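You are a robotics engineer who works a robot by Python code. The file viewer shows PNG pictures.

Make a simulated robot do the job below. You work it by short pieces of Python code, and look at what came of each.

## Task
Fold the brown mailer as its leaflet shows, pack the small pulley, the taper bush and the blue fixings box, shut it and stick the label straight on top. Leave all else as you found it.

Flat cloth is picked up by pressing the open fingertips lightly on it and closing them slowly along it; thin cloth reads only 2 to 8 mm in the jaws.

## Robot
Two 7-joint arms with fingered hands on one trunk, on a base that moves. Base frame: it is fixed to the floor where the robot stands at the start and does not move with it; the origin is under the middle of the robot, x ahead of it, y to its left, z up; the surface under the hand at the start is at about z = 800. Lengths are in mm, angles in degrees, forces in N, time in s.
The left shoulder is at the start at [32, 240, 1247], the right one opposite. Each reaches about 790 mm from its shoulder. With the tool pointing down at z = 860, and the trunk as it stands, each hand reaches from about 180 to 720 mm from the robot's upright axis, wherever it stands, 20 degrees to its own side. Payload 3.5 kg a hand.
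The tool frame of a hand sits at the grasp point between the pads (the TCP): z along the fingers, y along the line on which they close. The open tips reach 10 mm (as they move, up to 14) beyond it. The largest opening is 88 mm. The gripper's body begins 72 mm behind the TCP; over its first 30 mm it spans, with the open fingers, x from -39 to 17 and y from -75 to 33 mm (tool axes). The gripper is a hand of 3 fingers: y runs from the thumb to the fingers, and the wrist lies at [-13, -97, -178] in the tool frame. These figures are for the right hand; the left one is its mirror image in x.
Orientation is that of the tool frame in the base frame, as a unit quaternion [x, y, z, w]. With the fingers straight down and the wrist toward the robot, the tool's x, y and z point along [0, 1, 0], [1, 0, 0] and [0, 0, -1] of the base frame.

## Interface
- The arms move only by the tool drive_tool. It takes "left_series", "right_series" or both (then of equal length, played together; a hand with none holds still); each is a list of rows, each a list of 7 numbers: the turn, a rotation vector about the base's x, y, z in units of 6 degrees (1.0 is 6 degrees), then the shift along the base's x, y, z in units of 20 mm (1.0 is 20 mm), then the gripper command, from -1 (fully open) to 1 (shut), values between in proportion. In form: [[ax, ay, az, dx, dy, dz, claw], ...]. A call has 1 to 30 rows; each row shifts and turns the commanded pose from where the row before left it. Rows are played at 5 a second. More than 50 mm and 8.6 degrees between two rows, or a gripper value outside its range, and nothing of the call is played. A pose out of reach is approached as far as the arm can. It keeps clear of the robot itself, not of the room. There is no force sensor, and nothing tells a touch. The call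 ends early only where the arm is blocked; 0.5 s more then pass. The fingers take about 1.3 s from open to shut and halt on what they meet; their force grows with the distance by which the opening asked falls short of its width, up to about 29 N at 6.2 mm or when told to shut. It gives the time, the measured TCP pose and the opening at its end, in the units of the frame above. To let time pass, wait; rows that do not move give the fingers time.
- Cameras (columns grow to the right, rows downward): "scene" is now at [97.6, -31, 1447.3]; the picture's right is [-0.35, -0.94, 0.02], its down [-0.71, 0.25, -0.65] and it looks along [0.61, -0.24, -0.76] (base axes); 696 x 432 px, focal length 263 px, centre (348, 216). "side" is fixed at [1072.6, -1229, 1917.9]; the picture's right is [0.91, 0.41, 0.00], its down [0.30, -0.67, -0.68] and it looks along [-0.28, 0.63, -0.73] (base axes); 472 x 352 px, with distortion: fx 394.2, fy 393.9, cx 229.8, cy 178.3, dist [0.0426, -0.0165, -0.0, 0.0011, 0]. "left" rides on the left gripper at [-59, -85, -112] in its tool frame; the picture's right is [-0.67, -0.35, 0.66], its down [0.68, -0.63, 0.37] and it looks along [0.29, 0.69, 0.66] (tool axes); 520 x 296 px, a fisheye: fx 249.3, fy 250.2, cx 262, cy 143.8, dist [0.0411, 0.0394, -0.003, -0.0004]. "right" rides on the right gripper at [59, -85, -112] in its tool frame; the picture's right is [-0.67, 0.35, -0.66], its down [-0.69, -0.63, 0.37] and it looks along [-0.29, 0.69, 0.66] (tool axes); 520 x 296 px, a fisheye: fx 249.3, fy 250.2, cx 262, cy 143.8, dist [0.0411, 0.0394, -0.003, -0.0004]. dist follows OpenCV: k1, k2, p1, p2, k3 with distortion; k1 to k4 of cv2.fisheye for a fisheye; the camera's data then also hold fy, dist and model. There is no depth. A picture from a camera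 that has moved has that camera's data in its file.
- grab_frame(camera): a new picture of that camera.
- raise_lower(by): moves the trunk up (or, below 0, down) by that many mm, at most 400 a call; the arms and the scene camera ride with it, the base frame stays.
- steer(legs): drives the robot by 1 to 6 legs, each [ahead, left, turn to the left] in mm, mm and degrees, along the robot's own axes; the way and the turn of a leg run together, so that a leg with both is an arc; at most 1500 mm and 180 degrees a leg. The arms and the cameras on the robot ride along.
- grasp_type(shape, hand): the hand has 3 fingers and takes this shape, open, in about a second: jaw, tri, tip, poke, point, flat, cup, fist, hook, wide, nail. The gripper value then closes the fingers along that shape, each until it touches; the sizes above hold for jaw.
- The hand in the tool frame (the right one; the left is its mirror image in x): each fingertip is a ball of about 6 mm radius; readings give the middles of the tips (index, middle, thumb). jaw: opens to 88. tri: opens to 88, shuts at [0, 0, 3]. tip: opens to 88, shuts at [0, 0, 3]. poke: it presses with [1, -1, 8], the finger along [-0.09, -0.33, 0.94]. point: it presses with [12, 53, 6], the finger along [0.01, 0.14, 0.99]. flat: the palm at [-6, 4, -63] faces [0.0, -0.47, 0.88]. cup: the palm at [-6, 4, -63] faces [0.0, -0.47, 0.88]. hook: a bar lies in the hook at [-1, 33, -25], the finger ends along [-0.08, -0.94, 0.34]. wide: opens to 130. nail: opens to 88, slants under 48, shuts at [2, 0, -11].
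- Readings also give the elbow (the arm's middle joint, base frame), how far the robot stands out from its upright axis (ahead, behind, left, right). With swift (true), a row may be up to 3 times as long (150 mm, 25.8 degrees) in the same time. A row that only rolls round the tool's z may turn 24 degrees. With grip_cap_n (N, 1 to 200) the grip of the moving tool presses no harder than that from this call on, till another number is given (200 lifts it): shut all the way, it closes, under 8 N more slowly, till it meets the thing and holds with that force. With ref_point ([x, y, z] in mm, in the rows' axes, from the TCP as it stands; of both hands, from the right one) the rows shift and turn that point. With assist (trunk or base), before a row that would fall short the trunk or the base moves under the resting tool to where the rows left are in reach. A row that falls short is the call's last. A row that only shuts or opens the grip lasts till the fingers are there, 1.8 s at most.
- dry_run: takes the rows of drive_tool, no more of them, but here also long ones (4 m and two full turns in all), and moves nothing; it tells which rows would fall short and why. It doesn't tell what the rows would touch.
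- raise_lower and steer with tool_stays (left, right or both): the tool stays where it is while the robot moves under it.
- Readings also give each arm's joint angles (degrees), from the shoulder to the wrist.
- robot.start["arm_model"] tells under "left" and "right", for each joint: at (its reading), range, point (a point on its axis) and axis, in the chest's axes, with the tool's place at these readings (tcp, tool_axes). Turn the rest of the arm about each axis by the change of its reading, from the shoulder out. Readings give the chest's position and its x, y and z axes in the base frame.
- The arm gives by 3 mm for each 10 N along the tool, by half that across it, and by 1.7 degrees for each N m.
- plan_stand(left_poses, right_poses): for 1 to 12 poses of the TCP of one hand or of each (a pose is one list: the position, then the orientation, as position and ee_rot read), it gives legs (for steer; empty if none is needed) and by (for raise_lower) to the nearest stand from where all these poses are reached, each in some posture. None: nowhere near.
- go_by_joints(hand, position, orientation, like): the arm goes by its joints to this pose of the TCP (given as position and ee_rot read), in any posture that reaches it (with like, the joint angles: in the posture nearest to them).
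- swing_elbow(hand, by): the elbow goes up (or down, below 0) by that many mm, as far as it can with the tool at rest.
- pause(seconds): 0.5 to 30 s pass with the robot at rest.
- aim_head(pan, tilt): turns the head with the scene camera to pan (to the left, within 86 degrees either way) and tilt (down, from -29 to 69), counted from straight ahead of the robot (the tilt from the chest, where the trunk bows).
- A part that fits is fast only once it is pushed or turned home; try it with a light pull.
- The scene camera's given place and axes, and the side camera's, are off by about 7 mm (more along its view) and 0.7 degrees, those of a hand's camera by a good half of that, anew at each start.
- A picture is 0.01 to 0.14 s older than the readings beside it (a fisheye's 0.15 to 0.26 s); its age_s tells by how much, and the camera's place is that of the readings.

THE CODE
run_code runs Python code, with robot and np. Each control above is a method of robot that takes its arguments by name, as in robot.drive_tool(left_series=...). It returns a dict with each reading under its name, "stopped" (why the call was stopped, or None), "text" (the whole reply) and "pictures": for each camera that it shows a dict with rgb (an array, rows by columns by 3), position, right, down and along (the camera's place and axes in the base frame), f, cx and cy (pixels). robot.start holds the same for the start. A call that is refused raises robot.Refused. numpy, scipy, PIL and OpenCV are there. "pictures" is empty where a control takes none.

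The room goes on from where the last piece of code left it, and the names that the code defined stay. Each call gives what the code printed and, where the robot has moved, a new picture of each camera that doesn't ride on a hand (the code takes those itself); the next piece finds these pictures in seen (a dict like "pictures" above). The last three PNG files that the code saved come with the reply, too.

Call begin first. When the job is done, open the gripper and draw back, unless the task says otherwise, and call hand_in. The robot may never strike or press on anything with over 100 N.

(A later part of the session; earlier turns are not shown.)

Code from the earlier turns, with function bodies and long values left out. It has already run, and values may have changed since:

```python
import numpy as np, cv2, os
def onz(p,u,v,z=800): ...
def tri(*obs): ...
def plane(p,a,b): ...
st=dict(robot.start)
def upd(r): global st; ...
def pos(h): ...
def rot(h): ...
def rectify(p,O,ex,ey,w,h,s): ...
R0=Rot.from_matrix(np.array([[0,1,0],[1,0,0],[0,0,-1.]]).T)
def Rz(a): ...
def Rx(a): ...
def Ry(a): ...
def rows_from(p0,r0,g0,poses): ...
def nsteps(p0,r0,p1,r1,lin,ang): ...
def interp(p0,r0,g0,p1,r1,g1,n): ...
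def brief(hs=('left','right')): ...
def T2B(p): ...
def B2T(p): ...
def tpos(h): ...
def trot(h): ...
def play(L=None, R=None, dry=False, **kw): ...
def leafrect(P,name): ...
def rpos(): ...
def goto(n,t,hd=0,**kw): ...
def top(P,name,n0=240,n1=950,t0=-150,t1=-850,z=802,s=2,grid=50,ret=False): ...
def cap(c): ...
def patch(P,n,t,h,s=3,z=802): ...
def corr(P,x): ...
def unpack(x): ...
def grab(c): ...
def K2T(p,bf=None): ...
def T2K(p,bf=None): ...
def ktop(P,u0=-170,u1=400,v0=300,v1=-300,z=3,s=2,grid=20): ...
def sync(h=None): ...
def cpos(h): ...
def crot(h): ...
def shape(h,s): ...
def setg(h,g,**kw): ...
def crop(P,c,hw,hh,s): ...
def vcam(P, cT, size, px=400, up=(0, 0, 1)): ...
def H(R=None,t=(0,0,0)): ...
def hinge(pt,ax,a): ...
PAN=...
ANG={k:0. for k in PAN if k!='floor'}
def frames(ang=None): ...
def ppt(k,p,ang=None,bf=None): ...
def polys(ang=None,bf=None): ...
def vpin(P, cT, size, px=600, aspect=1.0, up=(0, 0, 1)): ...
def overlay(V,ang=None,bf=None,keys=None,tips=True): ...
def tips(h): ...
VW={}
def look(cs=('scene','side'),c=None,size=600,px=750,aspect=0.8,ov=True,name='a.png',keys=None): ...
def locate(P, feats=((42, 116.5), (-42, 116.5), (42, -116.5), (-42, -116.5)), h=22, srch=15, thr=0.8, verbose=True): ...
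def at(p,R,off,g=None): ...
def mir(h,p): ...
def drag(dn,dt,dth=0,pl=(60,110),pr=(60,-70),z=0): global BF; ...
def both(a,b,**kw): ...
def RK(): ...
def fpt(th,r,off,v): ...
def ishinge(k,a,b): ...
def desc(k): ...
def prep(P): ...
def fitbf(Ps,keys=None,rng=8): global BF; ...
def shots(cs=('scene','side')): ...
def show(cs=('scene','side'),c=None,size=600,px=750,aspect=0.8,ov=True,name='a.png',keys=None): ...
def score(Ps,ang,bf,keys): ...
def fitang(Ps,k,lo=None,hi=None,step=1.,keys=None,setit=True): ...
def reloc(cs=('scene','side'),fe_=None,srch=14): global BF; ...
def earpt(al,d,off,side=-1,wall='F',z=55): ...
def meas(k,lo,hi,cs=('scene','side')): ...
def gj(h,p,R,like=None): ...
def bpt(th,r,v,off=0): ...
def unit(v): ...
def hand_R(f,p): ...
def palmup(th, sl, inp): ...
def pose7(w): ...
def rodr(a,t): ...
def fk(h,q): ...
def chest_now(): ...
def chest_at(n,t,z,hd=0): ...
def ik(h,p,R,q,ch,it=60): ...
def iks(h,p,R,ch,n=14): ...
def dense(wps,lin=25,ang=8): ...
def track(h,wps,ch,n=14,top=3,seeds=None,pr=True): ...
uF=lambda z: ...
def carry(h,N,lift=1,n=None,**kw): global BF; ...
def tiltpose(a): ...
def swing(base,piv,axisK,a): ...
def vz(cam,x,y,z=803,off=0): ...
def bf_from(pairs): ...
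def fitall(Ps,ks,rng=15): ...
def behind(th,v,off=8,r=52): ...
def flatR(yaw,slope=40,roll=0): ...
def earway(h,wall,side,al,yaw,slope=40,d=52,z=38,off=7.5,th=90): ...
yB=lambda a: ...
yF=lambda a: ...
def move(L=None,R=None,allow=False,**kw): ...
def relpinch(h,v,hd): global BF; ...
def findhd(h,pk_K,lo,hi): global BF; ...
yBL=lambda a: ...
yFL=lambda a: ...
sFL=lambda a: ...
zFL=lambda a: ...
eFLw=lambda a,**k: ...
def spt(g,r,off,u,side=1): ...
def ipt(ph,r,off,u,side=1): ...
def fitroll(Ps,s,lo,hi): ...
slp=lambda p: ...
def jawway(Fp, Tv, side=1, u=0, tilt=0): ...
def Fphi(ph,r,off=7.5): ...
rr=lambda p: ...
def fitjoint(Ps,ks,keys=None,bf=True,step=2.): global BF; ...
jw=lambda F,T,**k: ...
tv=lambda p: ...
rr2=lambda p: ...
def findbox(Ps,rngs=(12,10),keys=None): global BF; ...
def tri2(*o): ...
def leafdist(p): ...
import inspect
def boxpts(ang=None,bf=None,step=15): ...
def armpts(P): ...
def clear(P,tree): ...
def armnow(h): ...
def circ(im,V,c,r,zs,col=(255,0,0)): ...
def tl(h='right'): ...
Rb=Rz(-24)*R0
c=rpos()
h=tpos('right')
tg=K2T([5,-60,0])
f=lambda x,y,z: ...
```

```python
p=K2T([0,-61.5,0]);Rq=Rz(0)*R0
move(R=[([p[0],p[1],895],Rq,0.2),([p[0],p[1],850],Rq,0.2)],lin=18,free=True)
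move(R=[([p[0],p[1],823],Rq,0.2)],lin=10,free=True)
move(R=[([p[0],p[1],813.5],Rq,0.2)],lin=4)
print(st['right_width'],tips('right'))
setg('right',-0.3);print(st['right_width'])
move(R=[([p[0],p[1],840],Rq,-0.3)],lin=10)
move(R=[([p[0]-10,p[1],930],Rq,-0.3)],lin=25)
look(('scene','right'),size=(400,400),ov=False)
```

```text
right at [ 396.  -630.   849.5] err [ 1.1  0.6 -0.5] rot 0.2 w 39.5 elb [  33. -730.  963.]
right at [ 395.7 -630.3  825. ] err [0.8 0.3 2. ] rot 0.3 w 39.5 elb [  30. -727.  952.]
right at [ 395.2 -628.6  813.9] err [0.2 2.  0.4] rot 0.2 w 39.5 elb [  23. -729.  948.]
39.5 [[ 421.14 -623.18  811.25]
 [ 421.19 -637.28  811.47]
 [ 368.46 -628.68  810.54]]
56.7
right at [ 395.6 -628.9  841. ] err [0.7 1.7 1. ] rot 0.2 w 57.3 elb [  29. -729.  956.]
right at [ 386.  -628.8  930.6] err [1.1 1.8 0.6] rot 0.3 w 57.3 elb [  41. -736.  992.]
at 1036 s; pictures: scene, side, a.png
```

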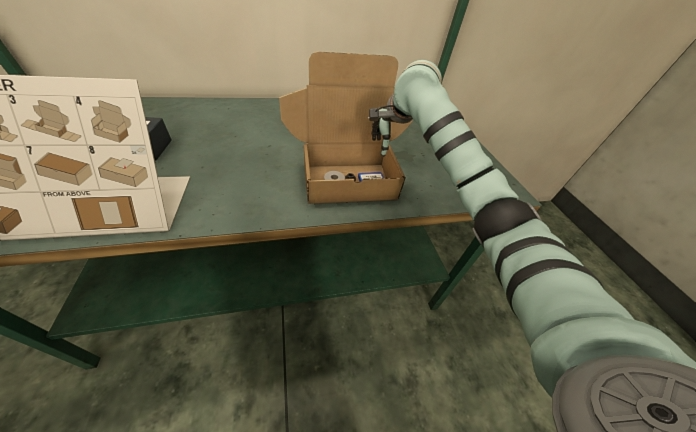

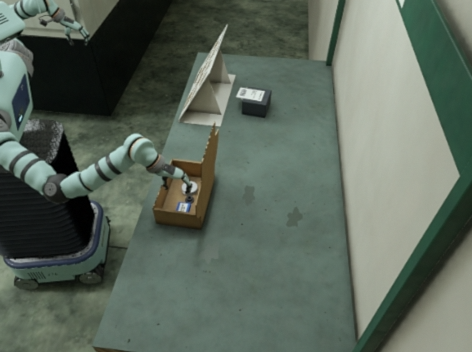

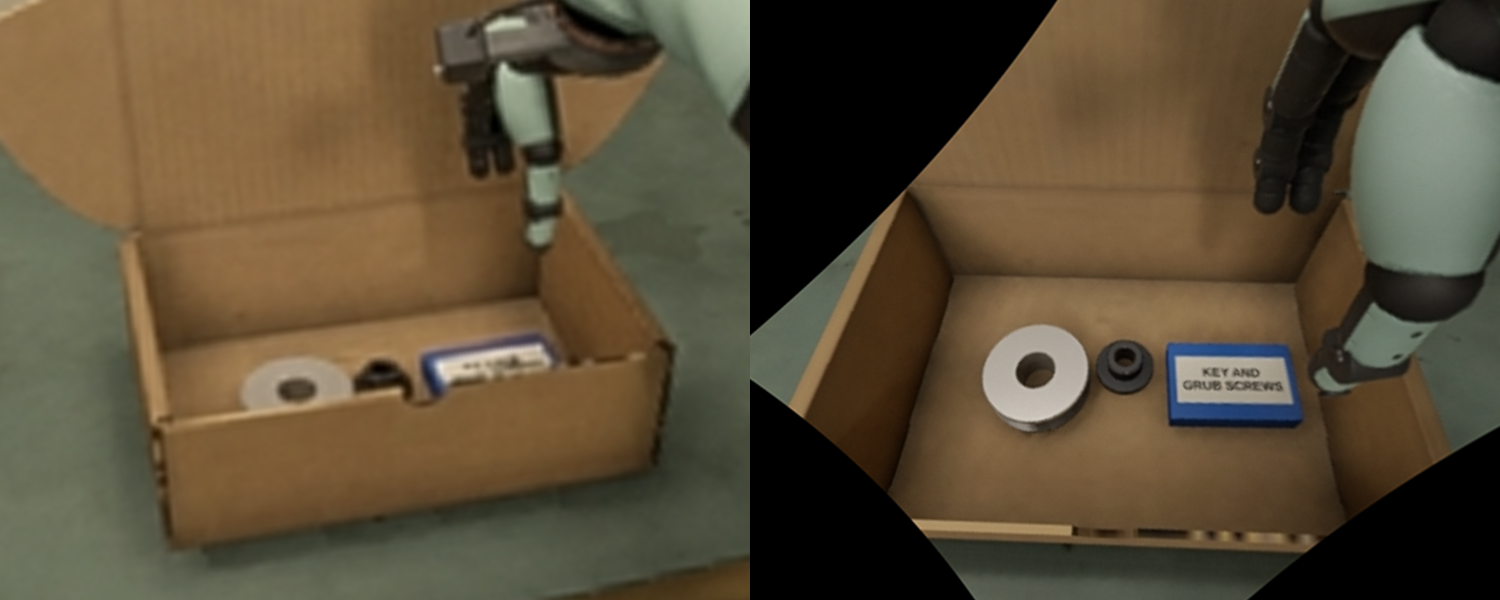

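```python
move(R=[([370,-629,960],Rq,0)],lin=25)
goto(-520,-420,13.8);sync()
goto(-520,-567,0);sync()
upd(robot.raise_lower(by=100));sync()
print(tpos('right'),tpos('left'),st['chest position'])
print(PAN['wR']);print(PAN['lid']);print(PAN['tuck']);print(PAN['B']);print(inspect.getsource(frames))
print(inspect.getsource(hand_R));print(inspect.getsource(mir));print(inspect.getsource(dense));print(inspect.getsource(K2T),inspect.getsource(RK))
```

```text
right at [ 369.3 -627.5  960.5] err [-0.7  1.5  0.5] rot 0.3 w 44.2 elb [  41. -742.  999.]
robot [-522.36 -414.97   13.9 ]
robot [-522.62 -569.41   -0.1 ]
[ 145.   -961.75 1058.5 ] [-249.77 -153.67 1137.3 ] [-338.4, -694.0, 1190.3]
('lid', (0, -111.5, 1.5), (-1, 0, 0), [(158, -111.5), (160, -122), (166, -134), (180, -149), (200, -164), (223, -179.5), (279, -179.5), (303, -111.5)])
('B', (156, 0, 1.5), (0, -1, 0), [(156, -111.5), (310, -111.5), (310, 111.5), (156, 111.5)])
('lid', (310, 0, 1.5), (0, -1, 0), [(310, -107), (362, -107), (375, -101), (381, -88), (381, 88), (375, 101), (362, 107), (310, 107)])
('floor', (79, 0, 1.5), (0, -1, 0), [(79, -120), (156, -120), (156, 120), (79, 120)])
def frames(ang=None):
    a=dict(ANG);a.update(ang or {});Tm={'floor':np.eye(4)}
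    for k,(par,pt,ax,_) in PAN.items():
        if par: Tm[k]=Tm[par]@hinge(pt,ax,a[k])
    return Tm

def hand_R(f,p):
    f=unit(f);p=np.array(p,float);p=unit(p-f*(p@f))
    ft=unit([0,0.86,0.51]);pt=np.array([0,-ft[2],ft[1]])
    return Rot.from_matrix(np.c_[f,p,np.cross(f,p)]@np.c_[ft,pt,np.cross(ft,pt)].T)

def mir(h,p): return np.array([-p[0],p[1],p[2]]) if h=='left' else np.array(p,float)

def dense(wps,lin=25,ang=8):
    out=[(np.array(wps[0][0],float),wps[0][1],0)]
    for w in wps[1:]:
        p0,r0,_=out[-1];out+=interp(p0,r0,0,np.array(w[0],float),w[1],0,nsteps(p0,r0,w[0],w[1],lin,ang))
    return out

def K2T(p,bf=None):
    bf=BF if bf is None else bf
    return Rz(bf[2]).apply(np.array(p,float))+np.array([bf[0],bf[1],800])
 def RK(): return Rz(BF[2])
at 1043 s; pictures: scene, side
```

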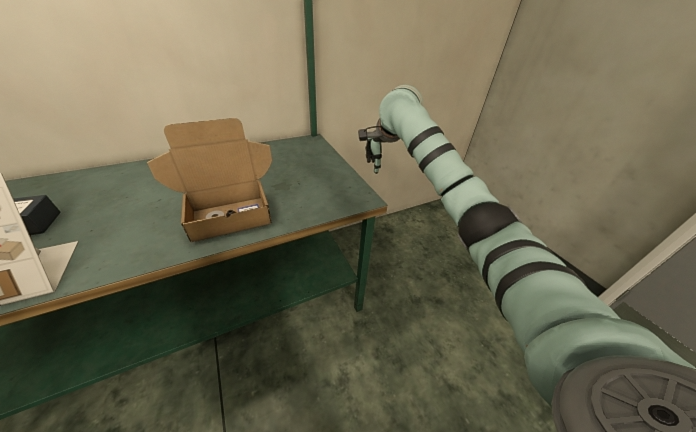

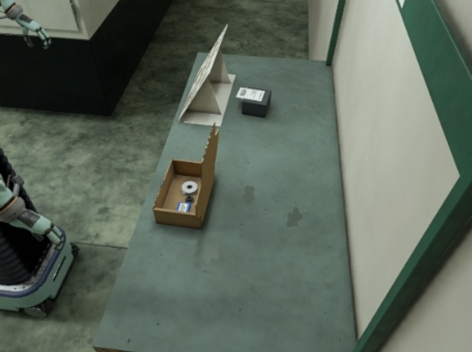

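```python
BF=np.array([396.5,-567.3,-1.5])
JT=np.array([-2,50,3.])
def sgn(h): return -1 if h=='right' else 1
def Rside(h,psi,roll=72):
    s=sgn(h);return RK()*Rz(-s*(psi-90))*Rx(-s*roll)*R0
def wingpose(h,th,L=55,along=75,off=7.5,psi=None,g=-1):
    s=sgn(h);k='wR' if h=='right' else 'wL'
    p=ppt(k,[156+along,s*(111.5+L),1.5-off],{k:th})
    if psi is None: psi=np.interp(th,[0,60,140],[88,85,70])
    return at(p,Rside(h,psi),mir(h,JT),g)
def holdpose(h,z):
    return (K2T([-2.5,47,z]),RK()*Rz(-35)*R0,0.36) if h=='left' else (K2T([0,-62,z]),RK()*Rz(30)*R0,0.64)
for th in (0,45,90,140): print(th,T2K(wingpose('right',th)[0]).round(0),T2K(ppt('wR',[231,-166.5,-6],{'wR':th})).round(0))
for n in (-100,-180):
  ch=chest_at(n,-567,1190,0);print('stand',n)
  for h in ('right','left'):
    s=sgn(h)
    w0=wingpose(h,0,off=25)
    way=[holdpose(h,25),holdpose(h,150),(K2T([-40,s*230,170]),RK()*Rx(-s*30)*R0,0),(w0[0]+[0,s*50,0],w0[1],0)]+[wingpose(h,t) for t in (0,30,60,90,120,140)]
    track(h,way,ch,n=16,top=2)
```

```text
0 [  43. -167.  156.] [  93. -166.  153.]
45 [   2. -154.  158.] [  52. -156.  155.]
90 [ -19. -112.  159.] [  31. -119.  156.]
140 [ -3. -59. 158.] [ 45. -74. 155.]
stand -100
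True 19 q0 [ 45.  34. -52. 100.  51. -75.  58.] q1 [ 10.  12. -16. 118.  34. -49.  86.] elb [   -8. -1073.   894.] [ 194. -860. 1071.]
True 17 q0 [ 80.  43. -99. 100.  47. -49.  90.] q1 [ 61.  58. -86. 120. 137.  56. -11.] elb [   74. -1079.  1095.] [ 238. -920. 1249.]
True 23 q0 [ 44.  31. -49.  97.  54. -73.  45.] q1 [ 11.  12. -15. 117.  41. -50.  80.] elb [   0. -272.  894.] [ 195.  -72. 1050.]
True 23 q0 [ 44.  31. -50.  97.  54. -73.  45.] q1 [ 11.  13. -15. 117.  40. -49.  81.] elb [   1. -270.  895.] [ 196.  -71. 1052.]
stand -180
True 26 q0 [ 48.  23. -39.  78.  53. -71.  37.] q1 [ 22.   3.  -5. 101.  43. -50.  69.] elb [  -29. -1002.   904.] [ 125. -809. 1036.]
True 11 q0 [  86.   36. -105.   79.   60.  -33.   72.] q1 [ 63.  53. -80. 103. 145.  41.  -7.] elb [   41. -1051.  1056.] [ 175. -876. 1259.]
True 35 q0 [ 51.  24. -44.  75.  59. -66.  29.] q1 [ 24.  12. -12.  99.  46. -45.  75.] elb [ -11. -278.  915.] [ 137. -112. 1056.]
True 24 q0 [ 64.  32. -68.  76.  66. -52.  39.] q1 [ 74.  54. -95. 101. 137.  41.  10.] elb [  33. -242. 1027.] [ 156.  -72. 1149.]
at 1043 s; pictures: none, as the robot has not moved
```

```python
c=rpos();D=np.array([c[0]+170,c[1]+567,0]);ch=chest_now()
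for h in ('right','left'):
    s=sgn(h);p=K2T([-50,s*235,180])+D;Rr=RK()*Rx(-s*30)*R0
    q,e,P=ik(h,p,Rr,[40,30,-30,100,50,-70,50],ch);print(h,q.round(0),round(e),P[3].round(0))
    gj(h,p,Rr,like=[float(x) for x in q])
upd(robot.aim_head(pan=0,tilt=42))
goto(-170,-567,0);sync()
print(tpos('left'),tpos('right'))
Ps=shots(('scene','side','left','right'))
show(('scene','side','left','right'),c=K2T([40,0,130]),size=480)
```

```text
right [ 27.  49.  -9. 112.  82. -82.  68.] 0 [ -347. -1023.  1017.]
right [ -12.17 -803.38  979.8 ] [27.9, 51.2, -10.5, 112.0, 82.1, -81.1, 69.3] [ -346. -1029.  1026.]
left [ 29.  51. -10. 107.  85. -80.  63.] 0 [-336. -115. 1025.]
left [   0.19 -331.79  980.6 ] [29.4, 53.3, -11.6, 107.9, 85.7, -77.7, 63.2] [-338. -106. 1037.]
robot [-166.77 -567.82    0.1 ]
[ 357.1  -329.05  978.9 ] [ 346.58 -799.72  980.2 ]
at 1052 s; pictures: scene, side, a.png
```

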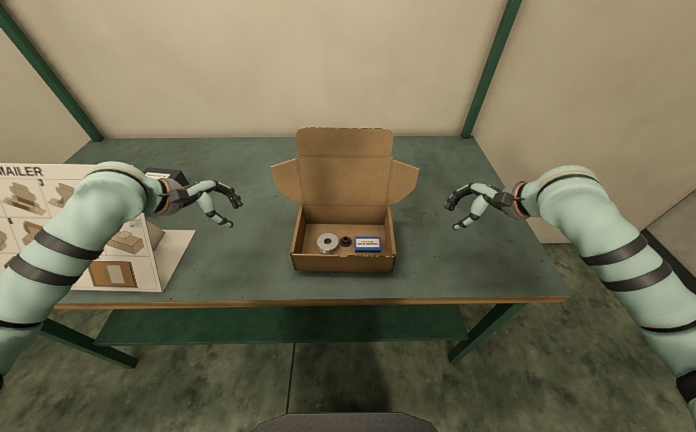

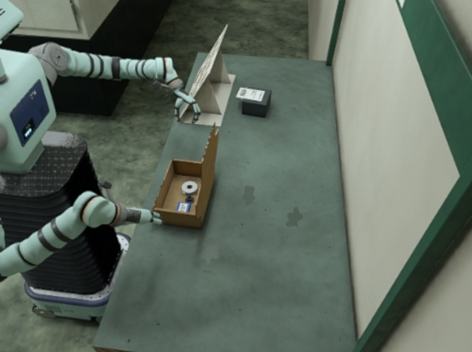

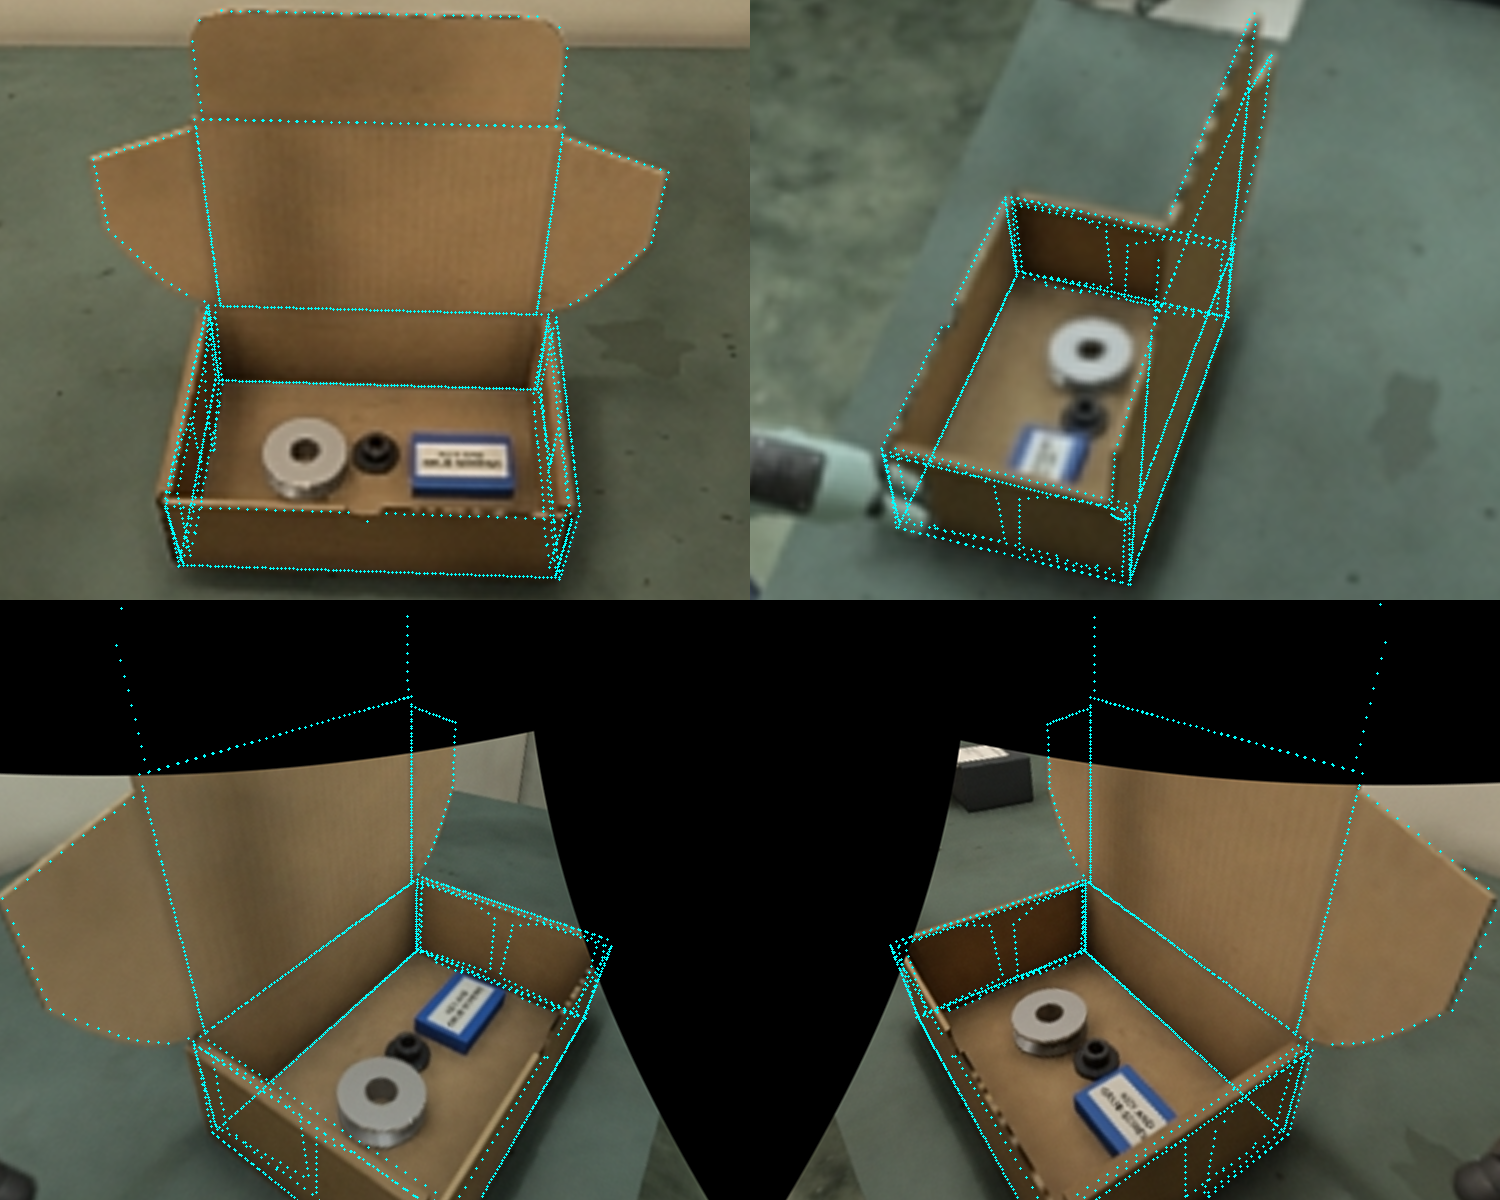

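```python
shape('left','jaw');sync()
hp=holdpose('left',140);hp[0][0]-=15
w0=wingpose('right',0,off=22)
move(L=[(K2T([-40,150,170]),RK()*Rz(-25)*Rx(-10)*R0,0.36),hp],R=[(w0[0]+[-70,-55,10],w0[1],-1),(w0[0]+[0,-45,0],w0[1],-1)],free=True)
move(L=[holdpose('left',80),holdpose('left',40)],R=[w0,w0],free=True,lin=20)
print(T2K(tips('left')).round(1),T2K(tips('right')).round(1))
look(('scene','side','left','right'),c=K2T([40,-30,110]),size=420)
```

```text
left at [ 379.1 -522.6  940.7] err [-1.2 -2.3  0.7] rot 0.3 w 29.7 elb [ 137. -237. 1041.]
right at [ 450.7 -778.4  954.1] err [ 1.1  2.3 -1.1] rot 0.4 w 81.7 elb [  56. -935.  973.]
left at [ 394.1 -522.   841.4] err [-1.1 -1.8  1.4] rot 0.2 w 29.8 elb [ 116. -255. 1003.]
right at [ 450.6 -735.4  952.4] err [ 1.   0.3 -2.8] rot 0.4 w 81.7 elb [  59. -920.  964.]
[[  9.8  29.8  38.7]
 [ 18.   41.3  38.2]
 [-21.2  56.8  39.2]] [[ 106.9 -163.8  155.7]
 [ 106.8 -166.8  141.6]
 [   9.  -164.   152.8]]
at 1061 s; pictures: scene, side, a.png
```

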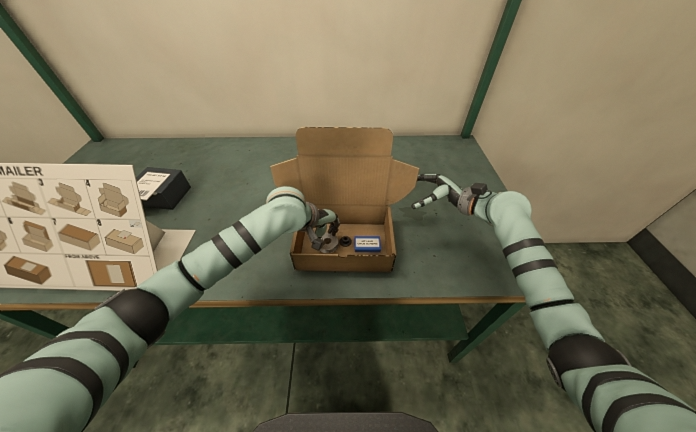

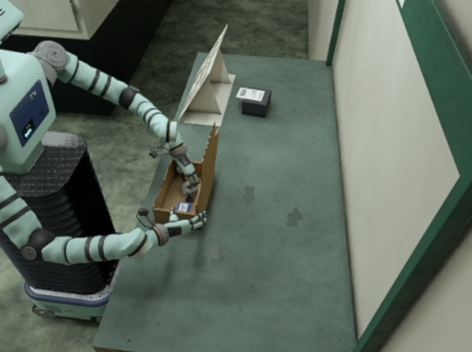

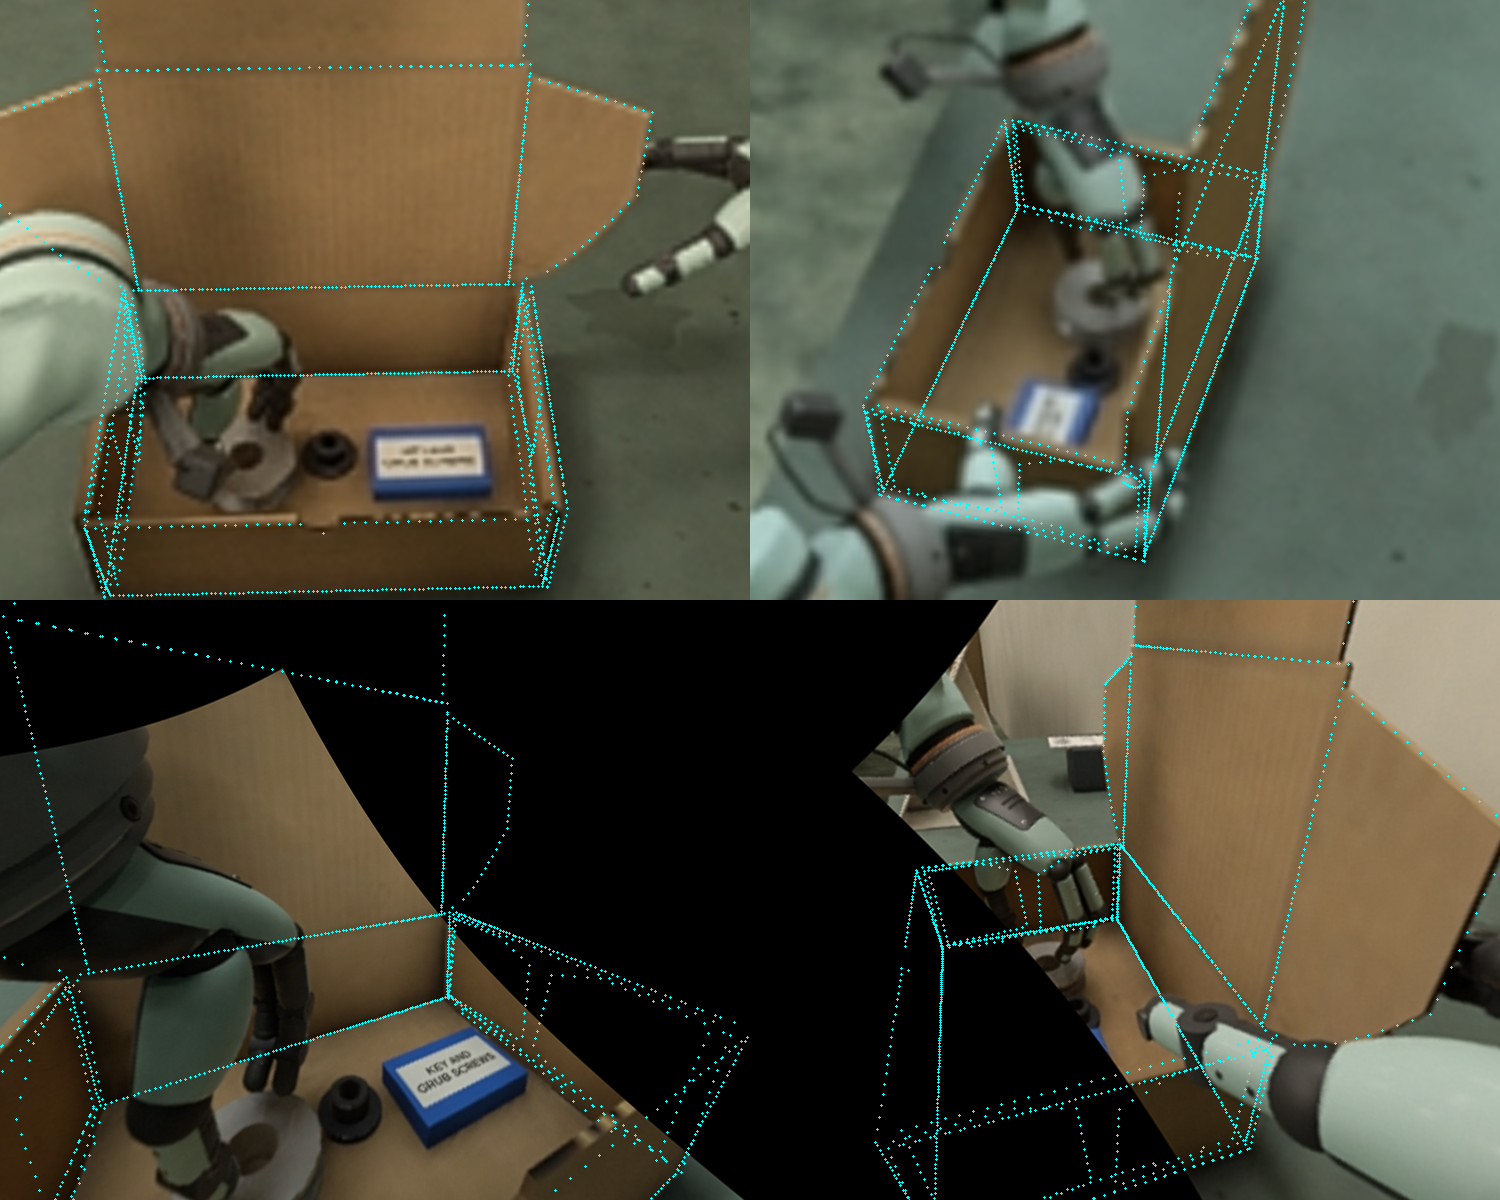

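```python
move(L=[holdpose('left',32),holdpose('left',25.5)],R=[wingpose('right',0,L=52,along=80,off=16),wingpose('right',0,L=52,along=80,off=10)],lin=6)
print(T2K(tips('left')).round(1))
move(R=[wingpose('right',t,L=52,along=80) for t in (0,12,24,36)],lin=5)
Ps=shots(('scene','side','right'))
print(fitang(Ps,'wR',0,60),fitjoint(Ps,['B','lid','wR'],bf=False))
show(('scene','side'),c=K2T([40,-30,130]),size=450)
```

```text
left at [ 395.8 -520.8  831.4] err [ 0.6 -0.6  5.9] rot 0.3 w 29.0 elb [ 117. -255. 1003.]
right at [ 439.2 -734.2  961.2] err [ 1.3 -1.7  0.4] rot 0.3 w 81.7 elb [  48. -928.  963.]
[[  9.8  32.6  29.6]
 [ 17.9  43.2  29.3]
 [-18.4  58.   29.1]]
right at [ 404.6 -725.6  961.3] err [ 0.9 -1.2 -0.9] rot 0.3 w 83.0 elb [  13. -934.  943.]
wR: 46(13) 29(2) BF [ 396.5 -567.3   -1.5] B=90.1 lid=9.8 wR=45.4 sc 710
at 1068 s; pictures: scene, side, a.png
```

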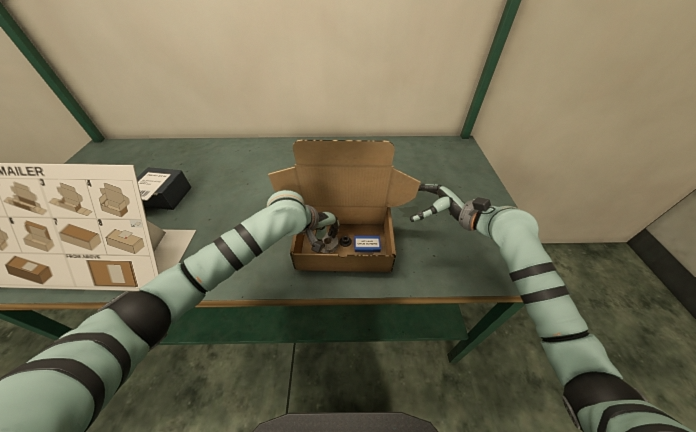

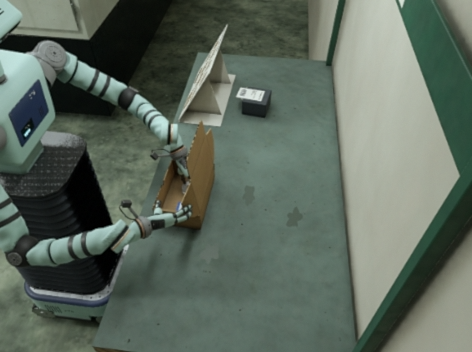

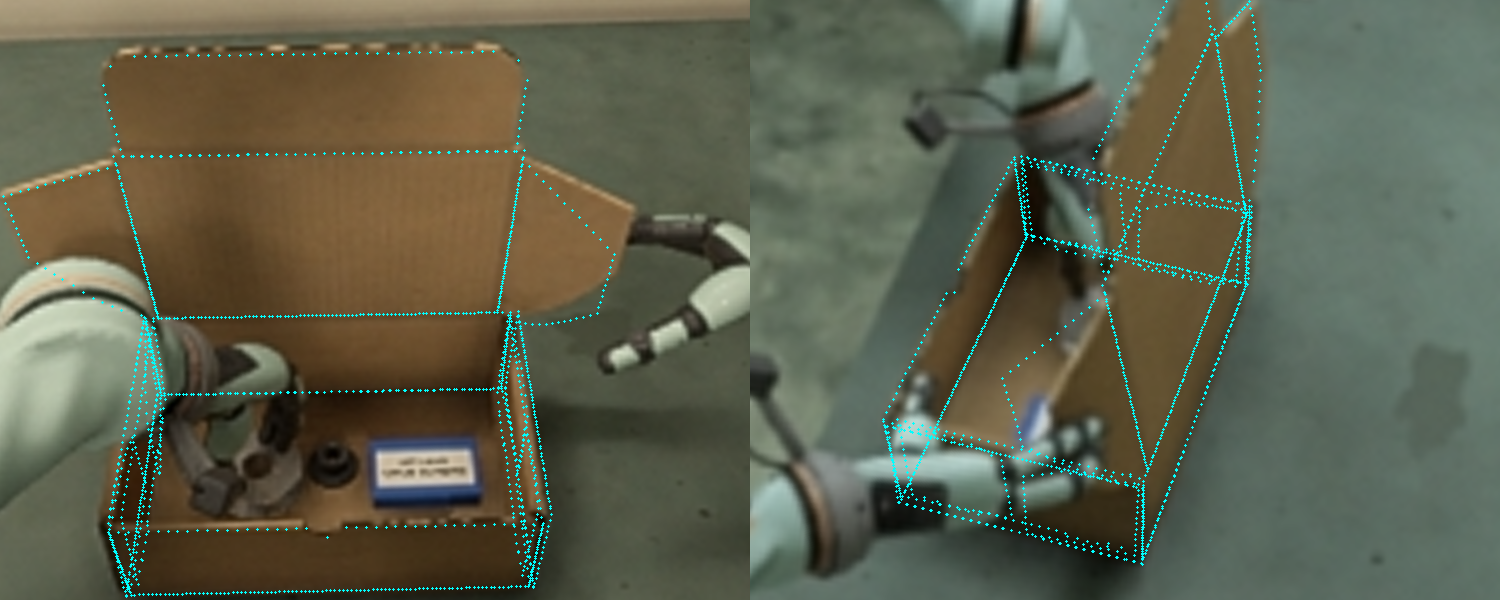

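```python
ANG['wR']=12
print(fitjoint(Ps,['B','lid','wR'],bf=False,keys=['B','lid','tuck','wR','wL']))
print(T2K(tips('right')).round(1))
show(('scene','side','right'),c=K2T([40,-60,150]),size=380,px=520,aspect=1.0)
```

```text
BF [ 396.5 -567.3   -1.5] B=90.1 lid=9.6 wR=14.4 sc 290
[[  61.4 -157.4  165.3]
 [  60.5 -160.2  150.7]
 [ -37.  -153.4  161.4]]
at 1068 s; pictures: a.png
```

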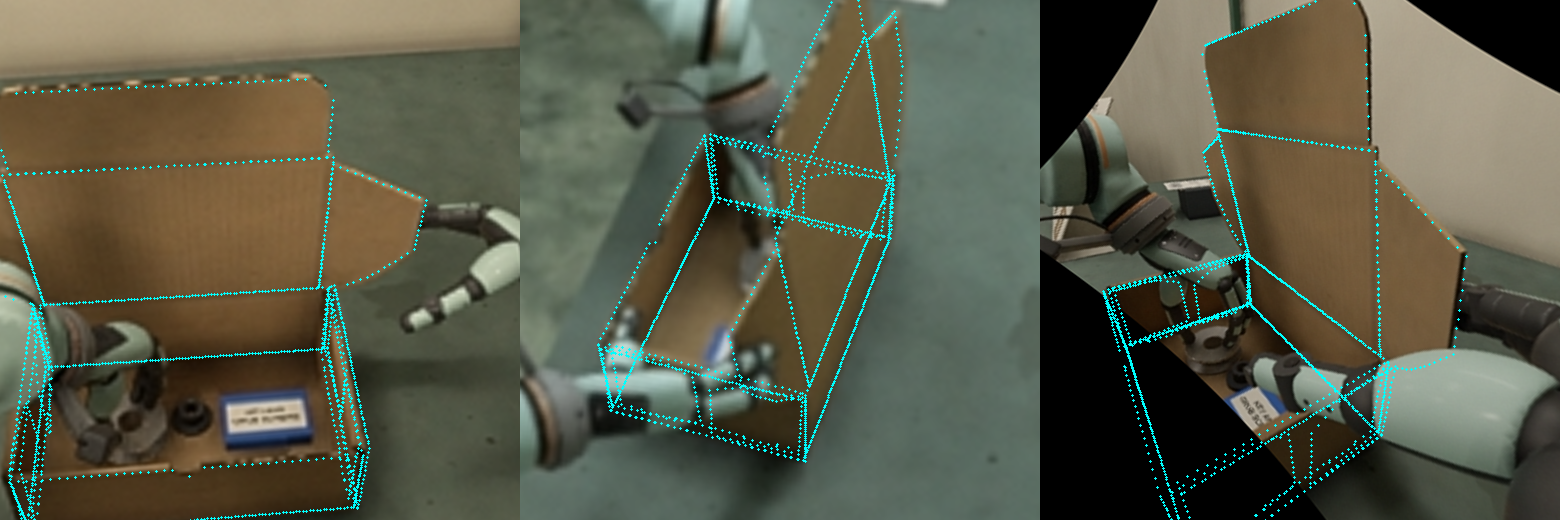

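```python
move(R=[wingpose('right',t,L=l,along=a) for t,l,a in ((16,52,70),(28,52,66),(45,50,66))],lin=5)
Ps=shots(('scene','side','right'))
print(T2K(tips('right')).round(1))
KL=['B','lid','tuck','wR','wL']
def fitlid(Ps,ws=('wR',),rng=None):
    print(fitang(Ps,'lid',ANG['lid']-14,ANG['lid']+14))
    for w in ws: print(fitang(Ps,w,*(rng or (ANG[w]-25,ANG[w]+25))))
    print(fitjoint(Ps,['B','lid']+list(ws),bf=False,keys=KL))
fitlid(Ps,rng=(15,80))
show(('scene','side','right'),c=K2T([40,-60,150]),size=380,px=520,aspect=1.0)
```

```text
right at [ 382.3 -717.8  940.7] err [ 1.8 -0.1 -0.6] rot 0.3 w 79.4 elb [ -12. -930.  932.]
[[  29.9 -148.8  142.9]
 [  39.6 -155.3  131.7]
 [ -59.5 -145.9  140.8]]
lid: 14(120) 5(10)
wR: 47(40) 52(28)
BF [ 396.5 -567.3   -1.5] B=89.6 lid=13.9 wR=47.8 sc 343
at 1072 s; pictures: scene, side, a.png
```

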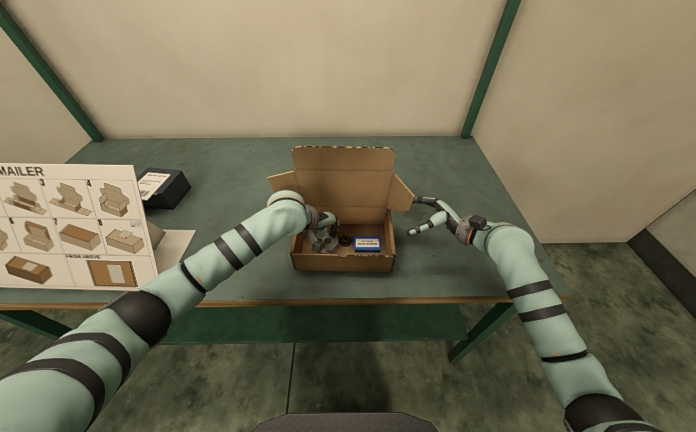

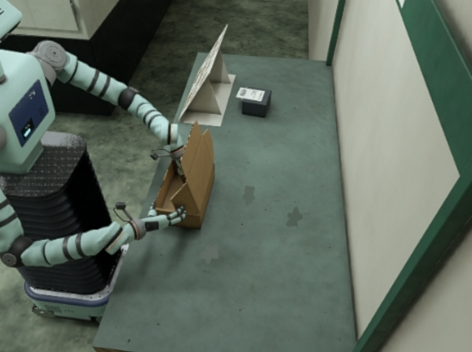

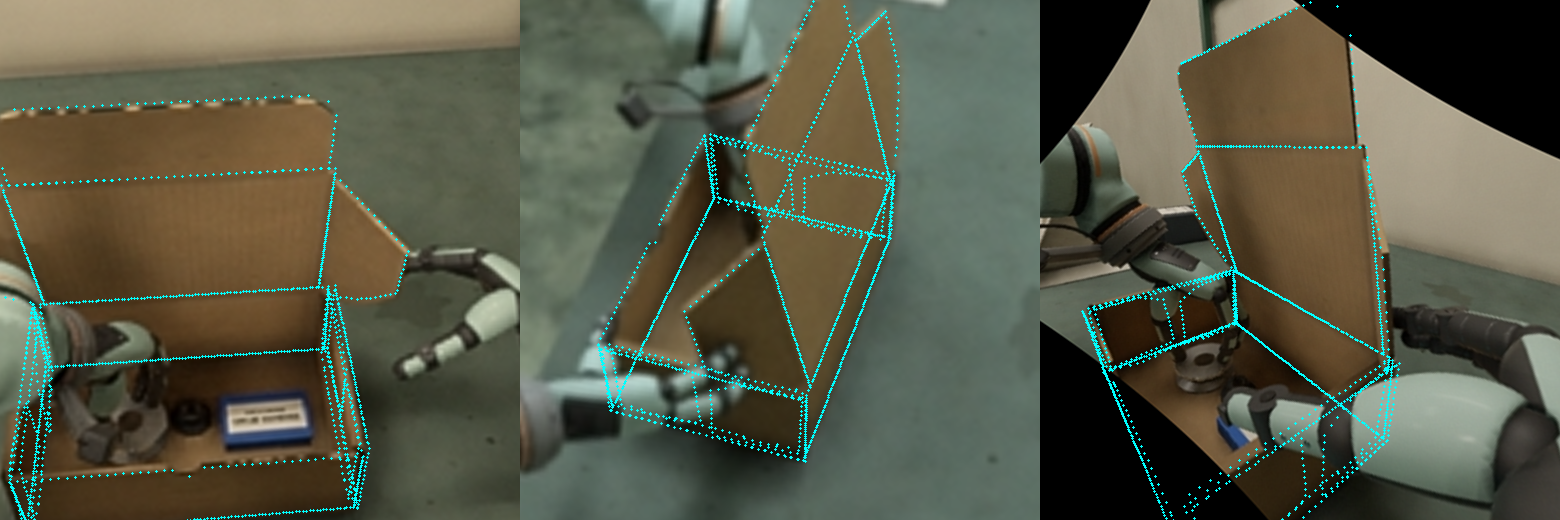

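```python
ANG['lid']=11
move(R=[wingpose('right',t,L=l,along=a) for t,l,a in ((62,50,69),(80,50,72))],lin=5)
Ps=shots(('scene','side','right'))
print(T2K(tips('right')).round(1))
fitlid(Ps,rng=(55,115))
show(('scene','side','right'),c=K2T([40,-60,150]),size=380,px=520,aspect=1.0)
```

```text
right at [ 365.2 -689.5  943.9] err [ 2.4 -0.9  0.6] rot 0.4 w 80.5 elb [ -35. -907.  913.]
[[  12.9 -125.2  147.9]
 [  21.1 -131.7  134.7]
 [ -76.8 -114.   144.2]]
lid: 12(163) 25(-0)
wR: 84(61) 55(4)
BF [ 396.5 -567.3   -1.5] B=89.3 lid=11.9 wR=84.2 sc 363
at 1079 s; pictures: scene, side, a.png
```

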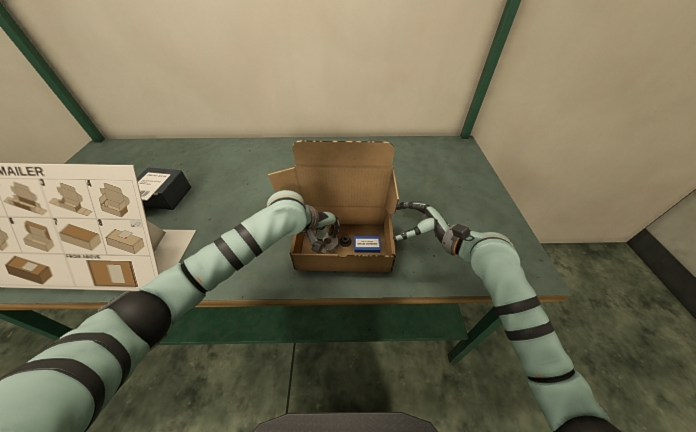

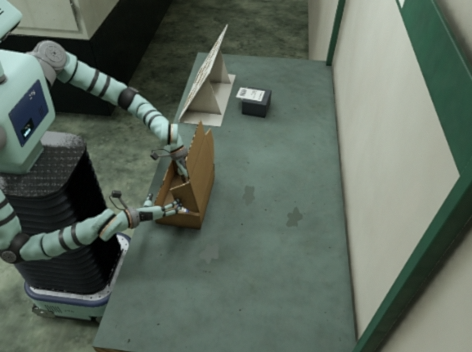

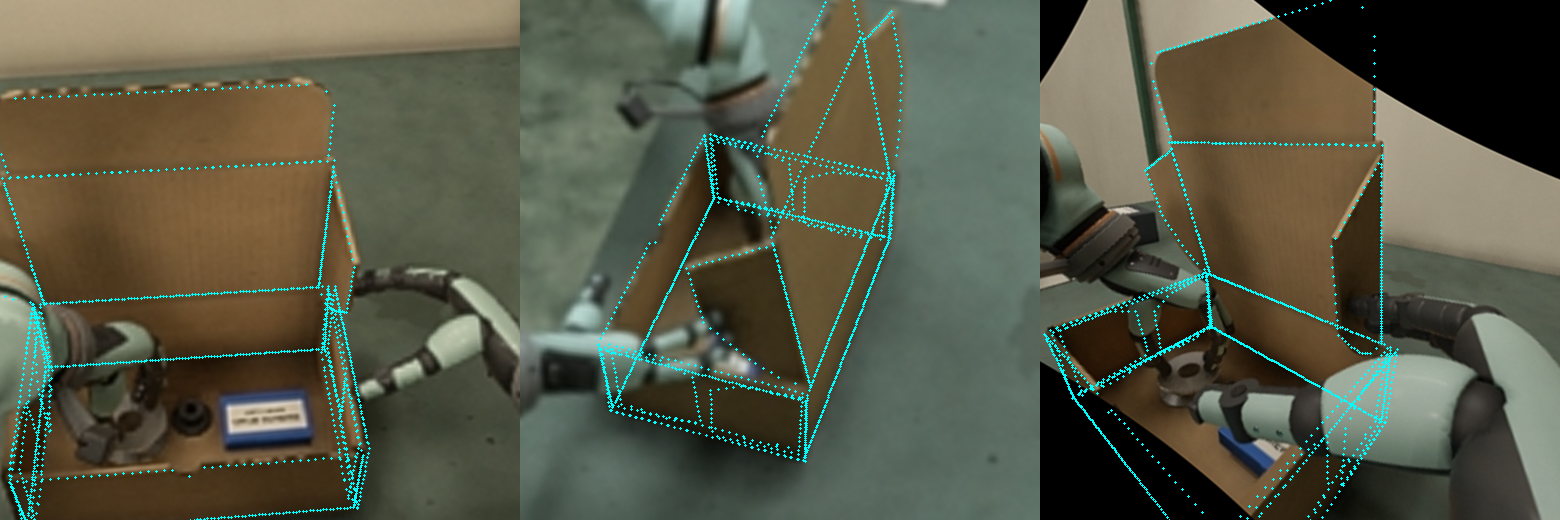

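```python
ANG['lid']=9
move(R=[wingpose('right',t,L=l,along=a) for t,l,a in ((95,50,74),(112,50,76))],lin=5)
Ps=shots(('scene','side','right'))
print(T2K(tips('right')).round(1))
fitlid(Ps,rng=(90,140))
show(('scene','side','right'),c=K2T([40,-60,150]),size=380,px=520,aspect=1.0)
```

```text
right at [ 366.8 -657.5  950.4] err [ 1.3 -1.8  1. ] rot 0.3 w 80.4 elb [ -35. -867.  899.]
[[  12.1  -95.6  153.7]
 [  20.9 -104.4  141.4]
 [ -74.9  -77.3  150.4]]
lid: 4(100) 23(-28)
wR: 115(23) 123(16)
BF [ 396.5 -567.3   -1.5] B=88.8 lid=4.6 wR=115.4 sc 245
at 1085 s; pictures: scene, side, a.png
```

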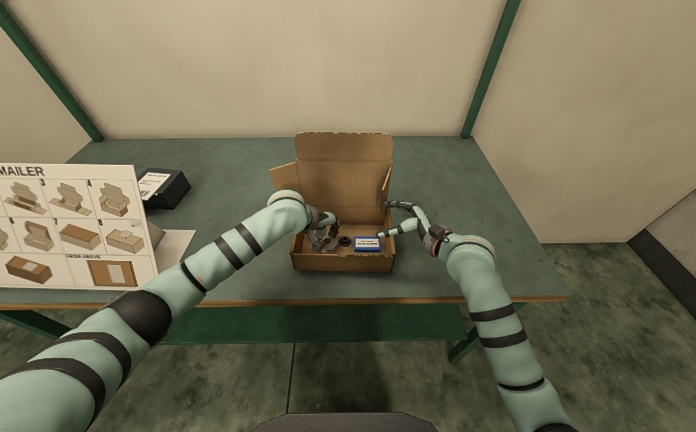

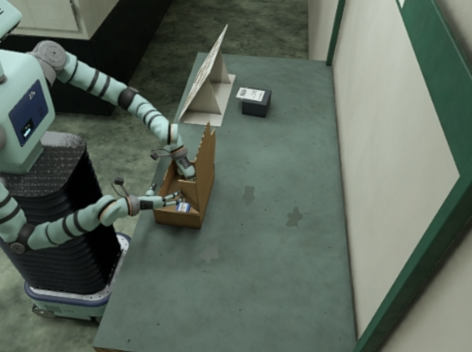

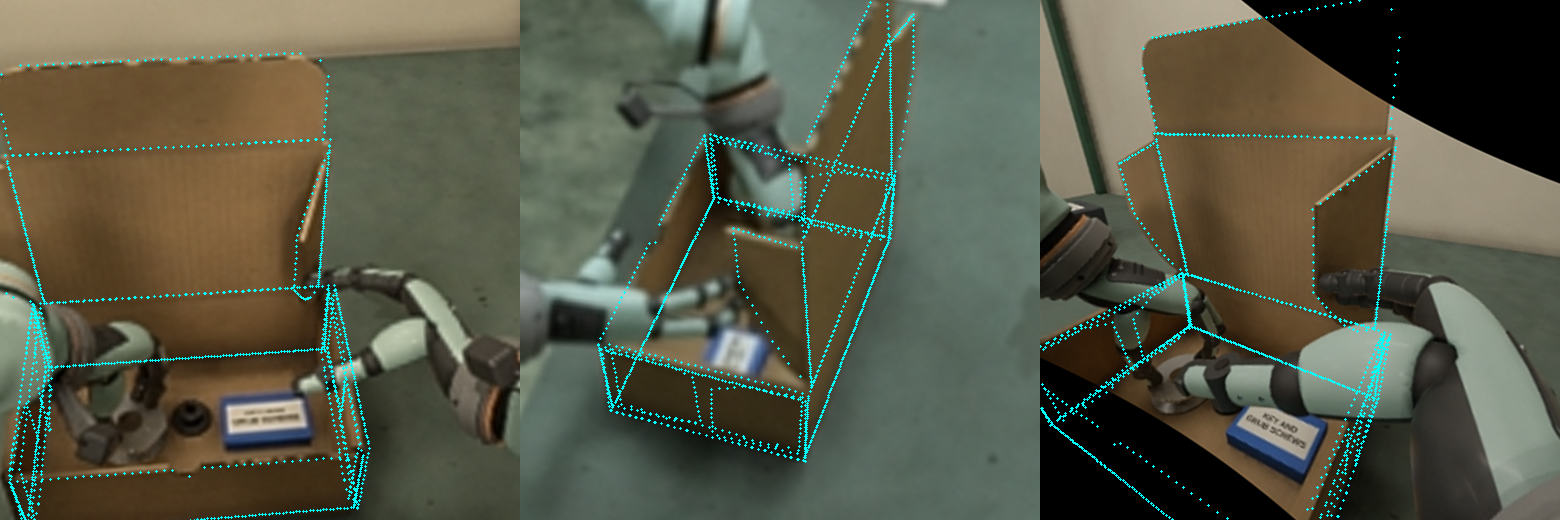

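```python
ANG['lid']=3
move(R=[wingpose('right',115,L=46,along=77)],lin=4)
ANG['lid']=0
move(R=[wingpose('right',t,L=l,along=a) for t,l,a in ((122,44,78),(130,44,78))],lin=4)
Ps=shots(('scene','side','right'))
print(T2K(tips('right')).round(1))
fitlid(Ps,rng=(110,150))
show(('scene','side','right'),c=K2T([40,-60,150]),size=380,px=520,aspect=1.0)
```

```text
right at [ 380.  -653.4  956.9] err [ 1.1  1.3 -0. ] rot 0.4 w 80.2 elb [ -27. -863.  904.]
right at [ 391.1 -643.9  961. ] err [ 0.9 -1.2  0.9] rot 0.3 w 79.8 elb [ -16. -859.  906.]
[[ 36.6 -84.3 164.3]
 [ 43.8 -93.2 151.9]
 [-50.  -60.  161.2]]
lid: -2(94)
wR: 127(19) 132(15)
BF [ 396.5 -567.3   -1.5] B=90.9 lid=-4.7 wR=128.1 sc 301
at 1093 s; pictures: scene, side, a.png
```

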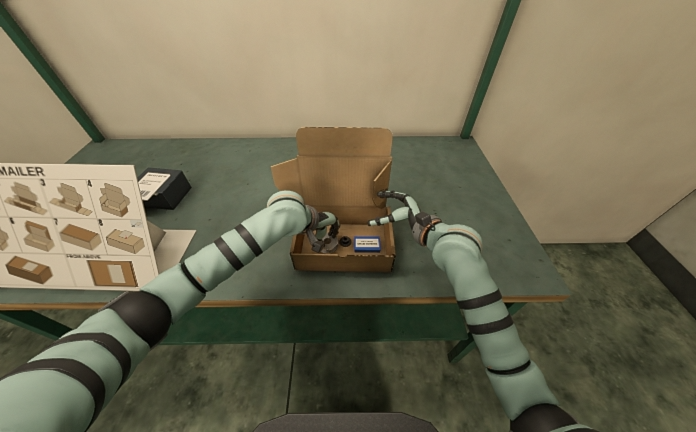

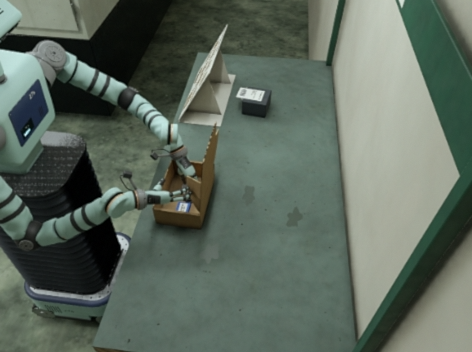

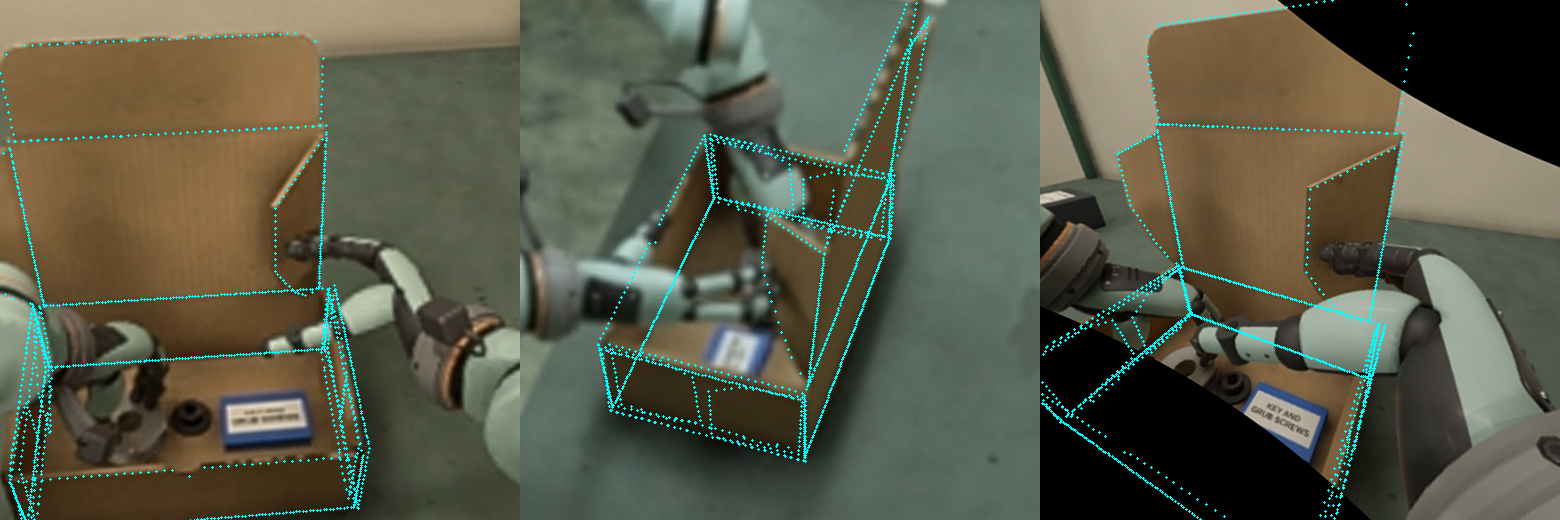

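```python
ANG['B']=89;ANG['lid']=-3.5
move(R=[wingpose('right',135,L=44,along=78)],lin=3)
Ps=shots(('scene','side','right'))
fitlid(Ps,rng=(120,150))
ANG['lid']=0
move(R=[wingpose('right',t,L=46,along=78) for t in (115,95)]+[wingpose('right',85,L=46,along=78,off=28)],lin=7)
Ps=shots(('scene','side','right'))
fitlid(Ps,rng=(65,110))
show(('scene','side','right'),c=K2T([40,-60,150]),size=380,px=520,aspect=1.0)
```

```text
right at [ 397.4 -640.8  961.1] err [ 0.6 -2.  -0.8] rot 0.3 w 82.2 elb [ -11. -867.  910.]
lid: -4(119) 6(-18)
wR: 132(18)
BF [ 396.5 -567.3   -1.5] B=87.8 lid=-3.1 wR=131.5 sc 300
right at [ 385.  -701.9  960.8] err [ 0.2  2.4 -0.1] rot 0.1 w 81.8 elb [  -4. -963.  953.]
lid: 2(138) -12(-14)
wR: 102(34) 65(-10)
BF [ 396.5 -567.3   -1.5] B=88.4 lid=1.1 wR=102.3 sc 355
at 1101 s; pictures: scene, side, a.png
```

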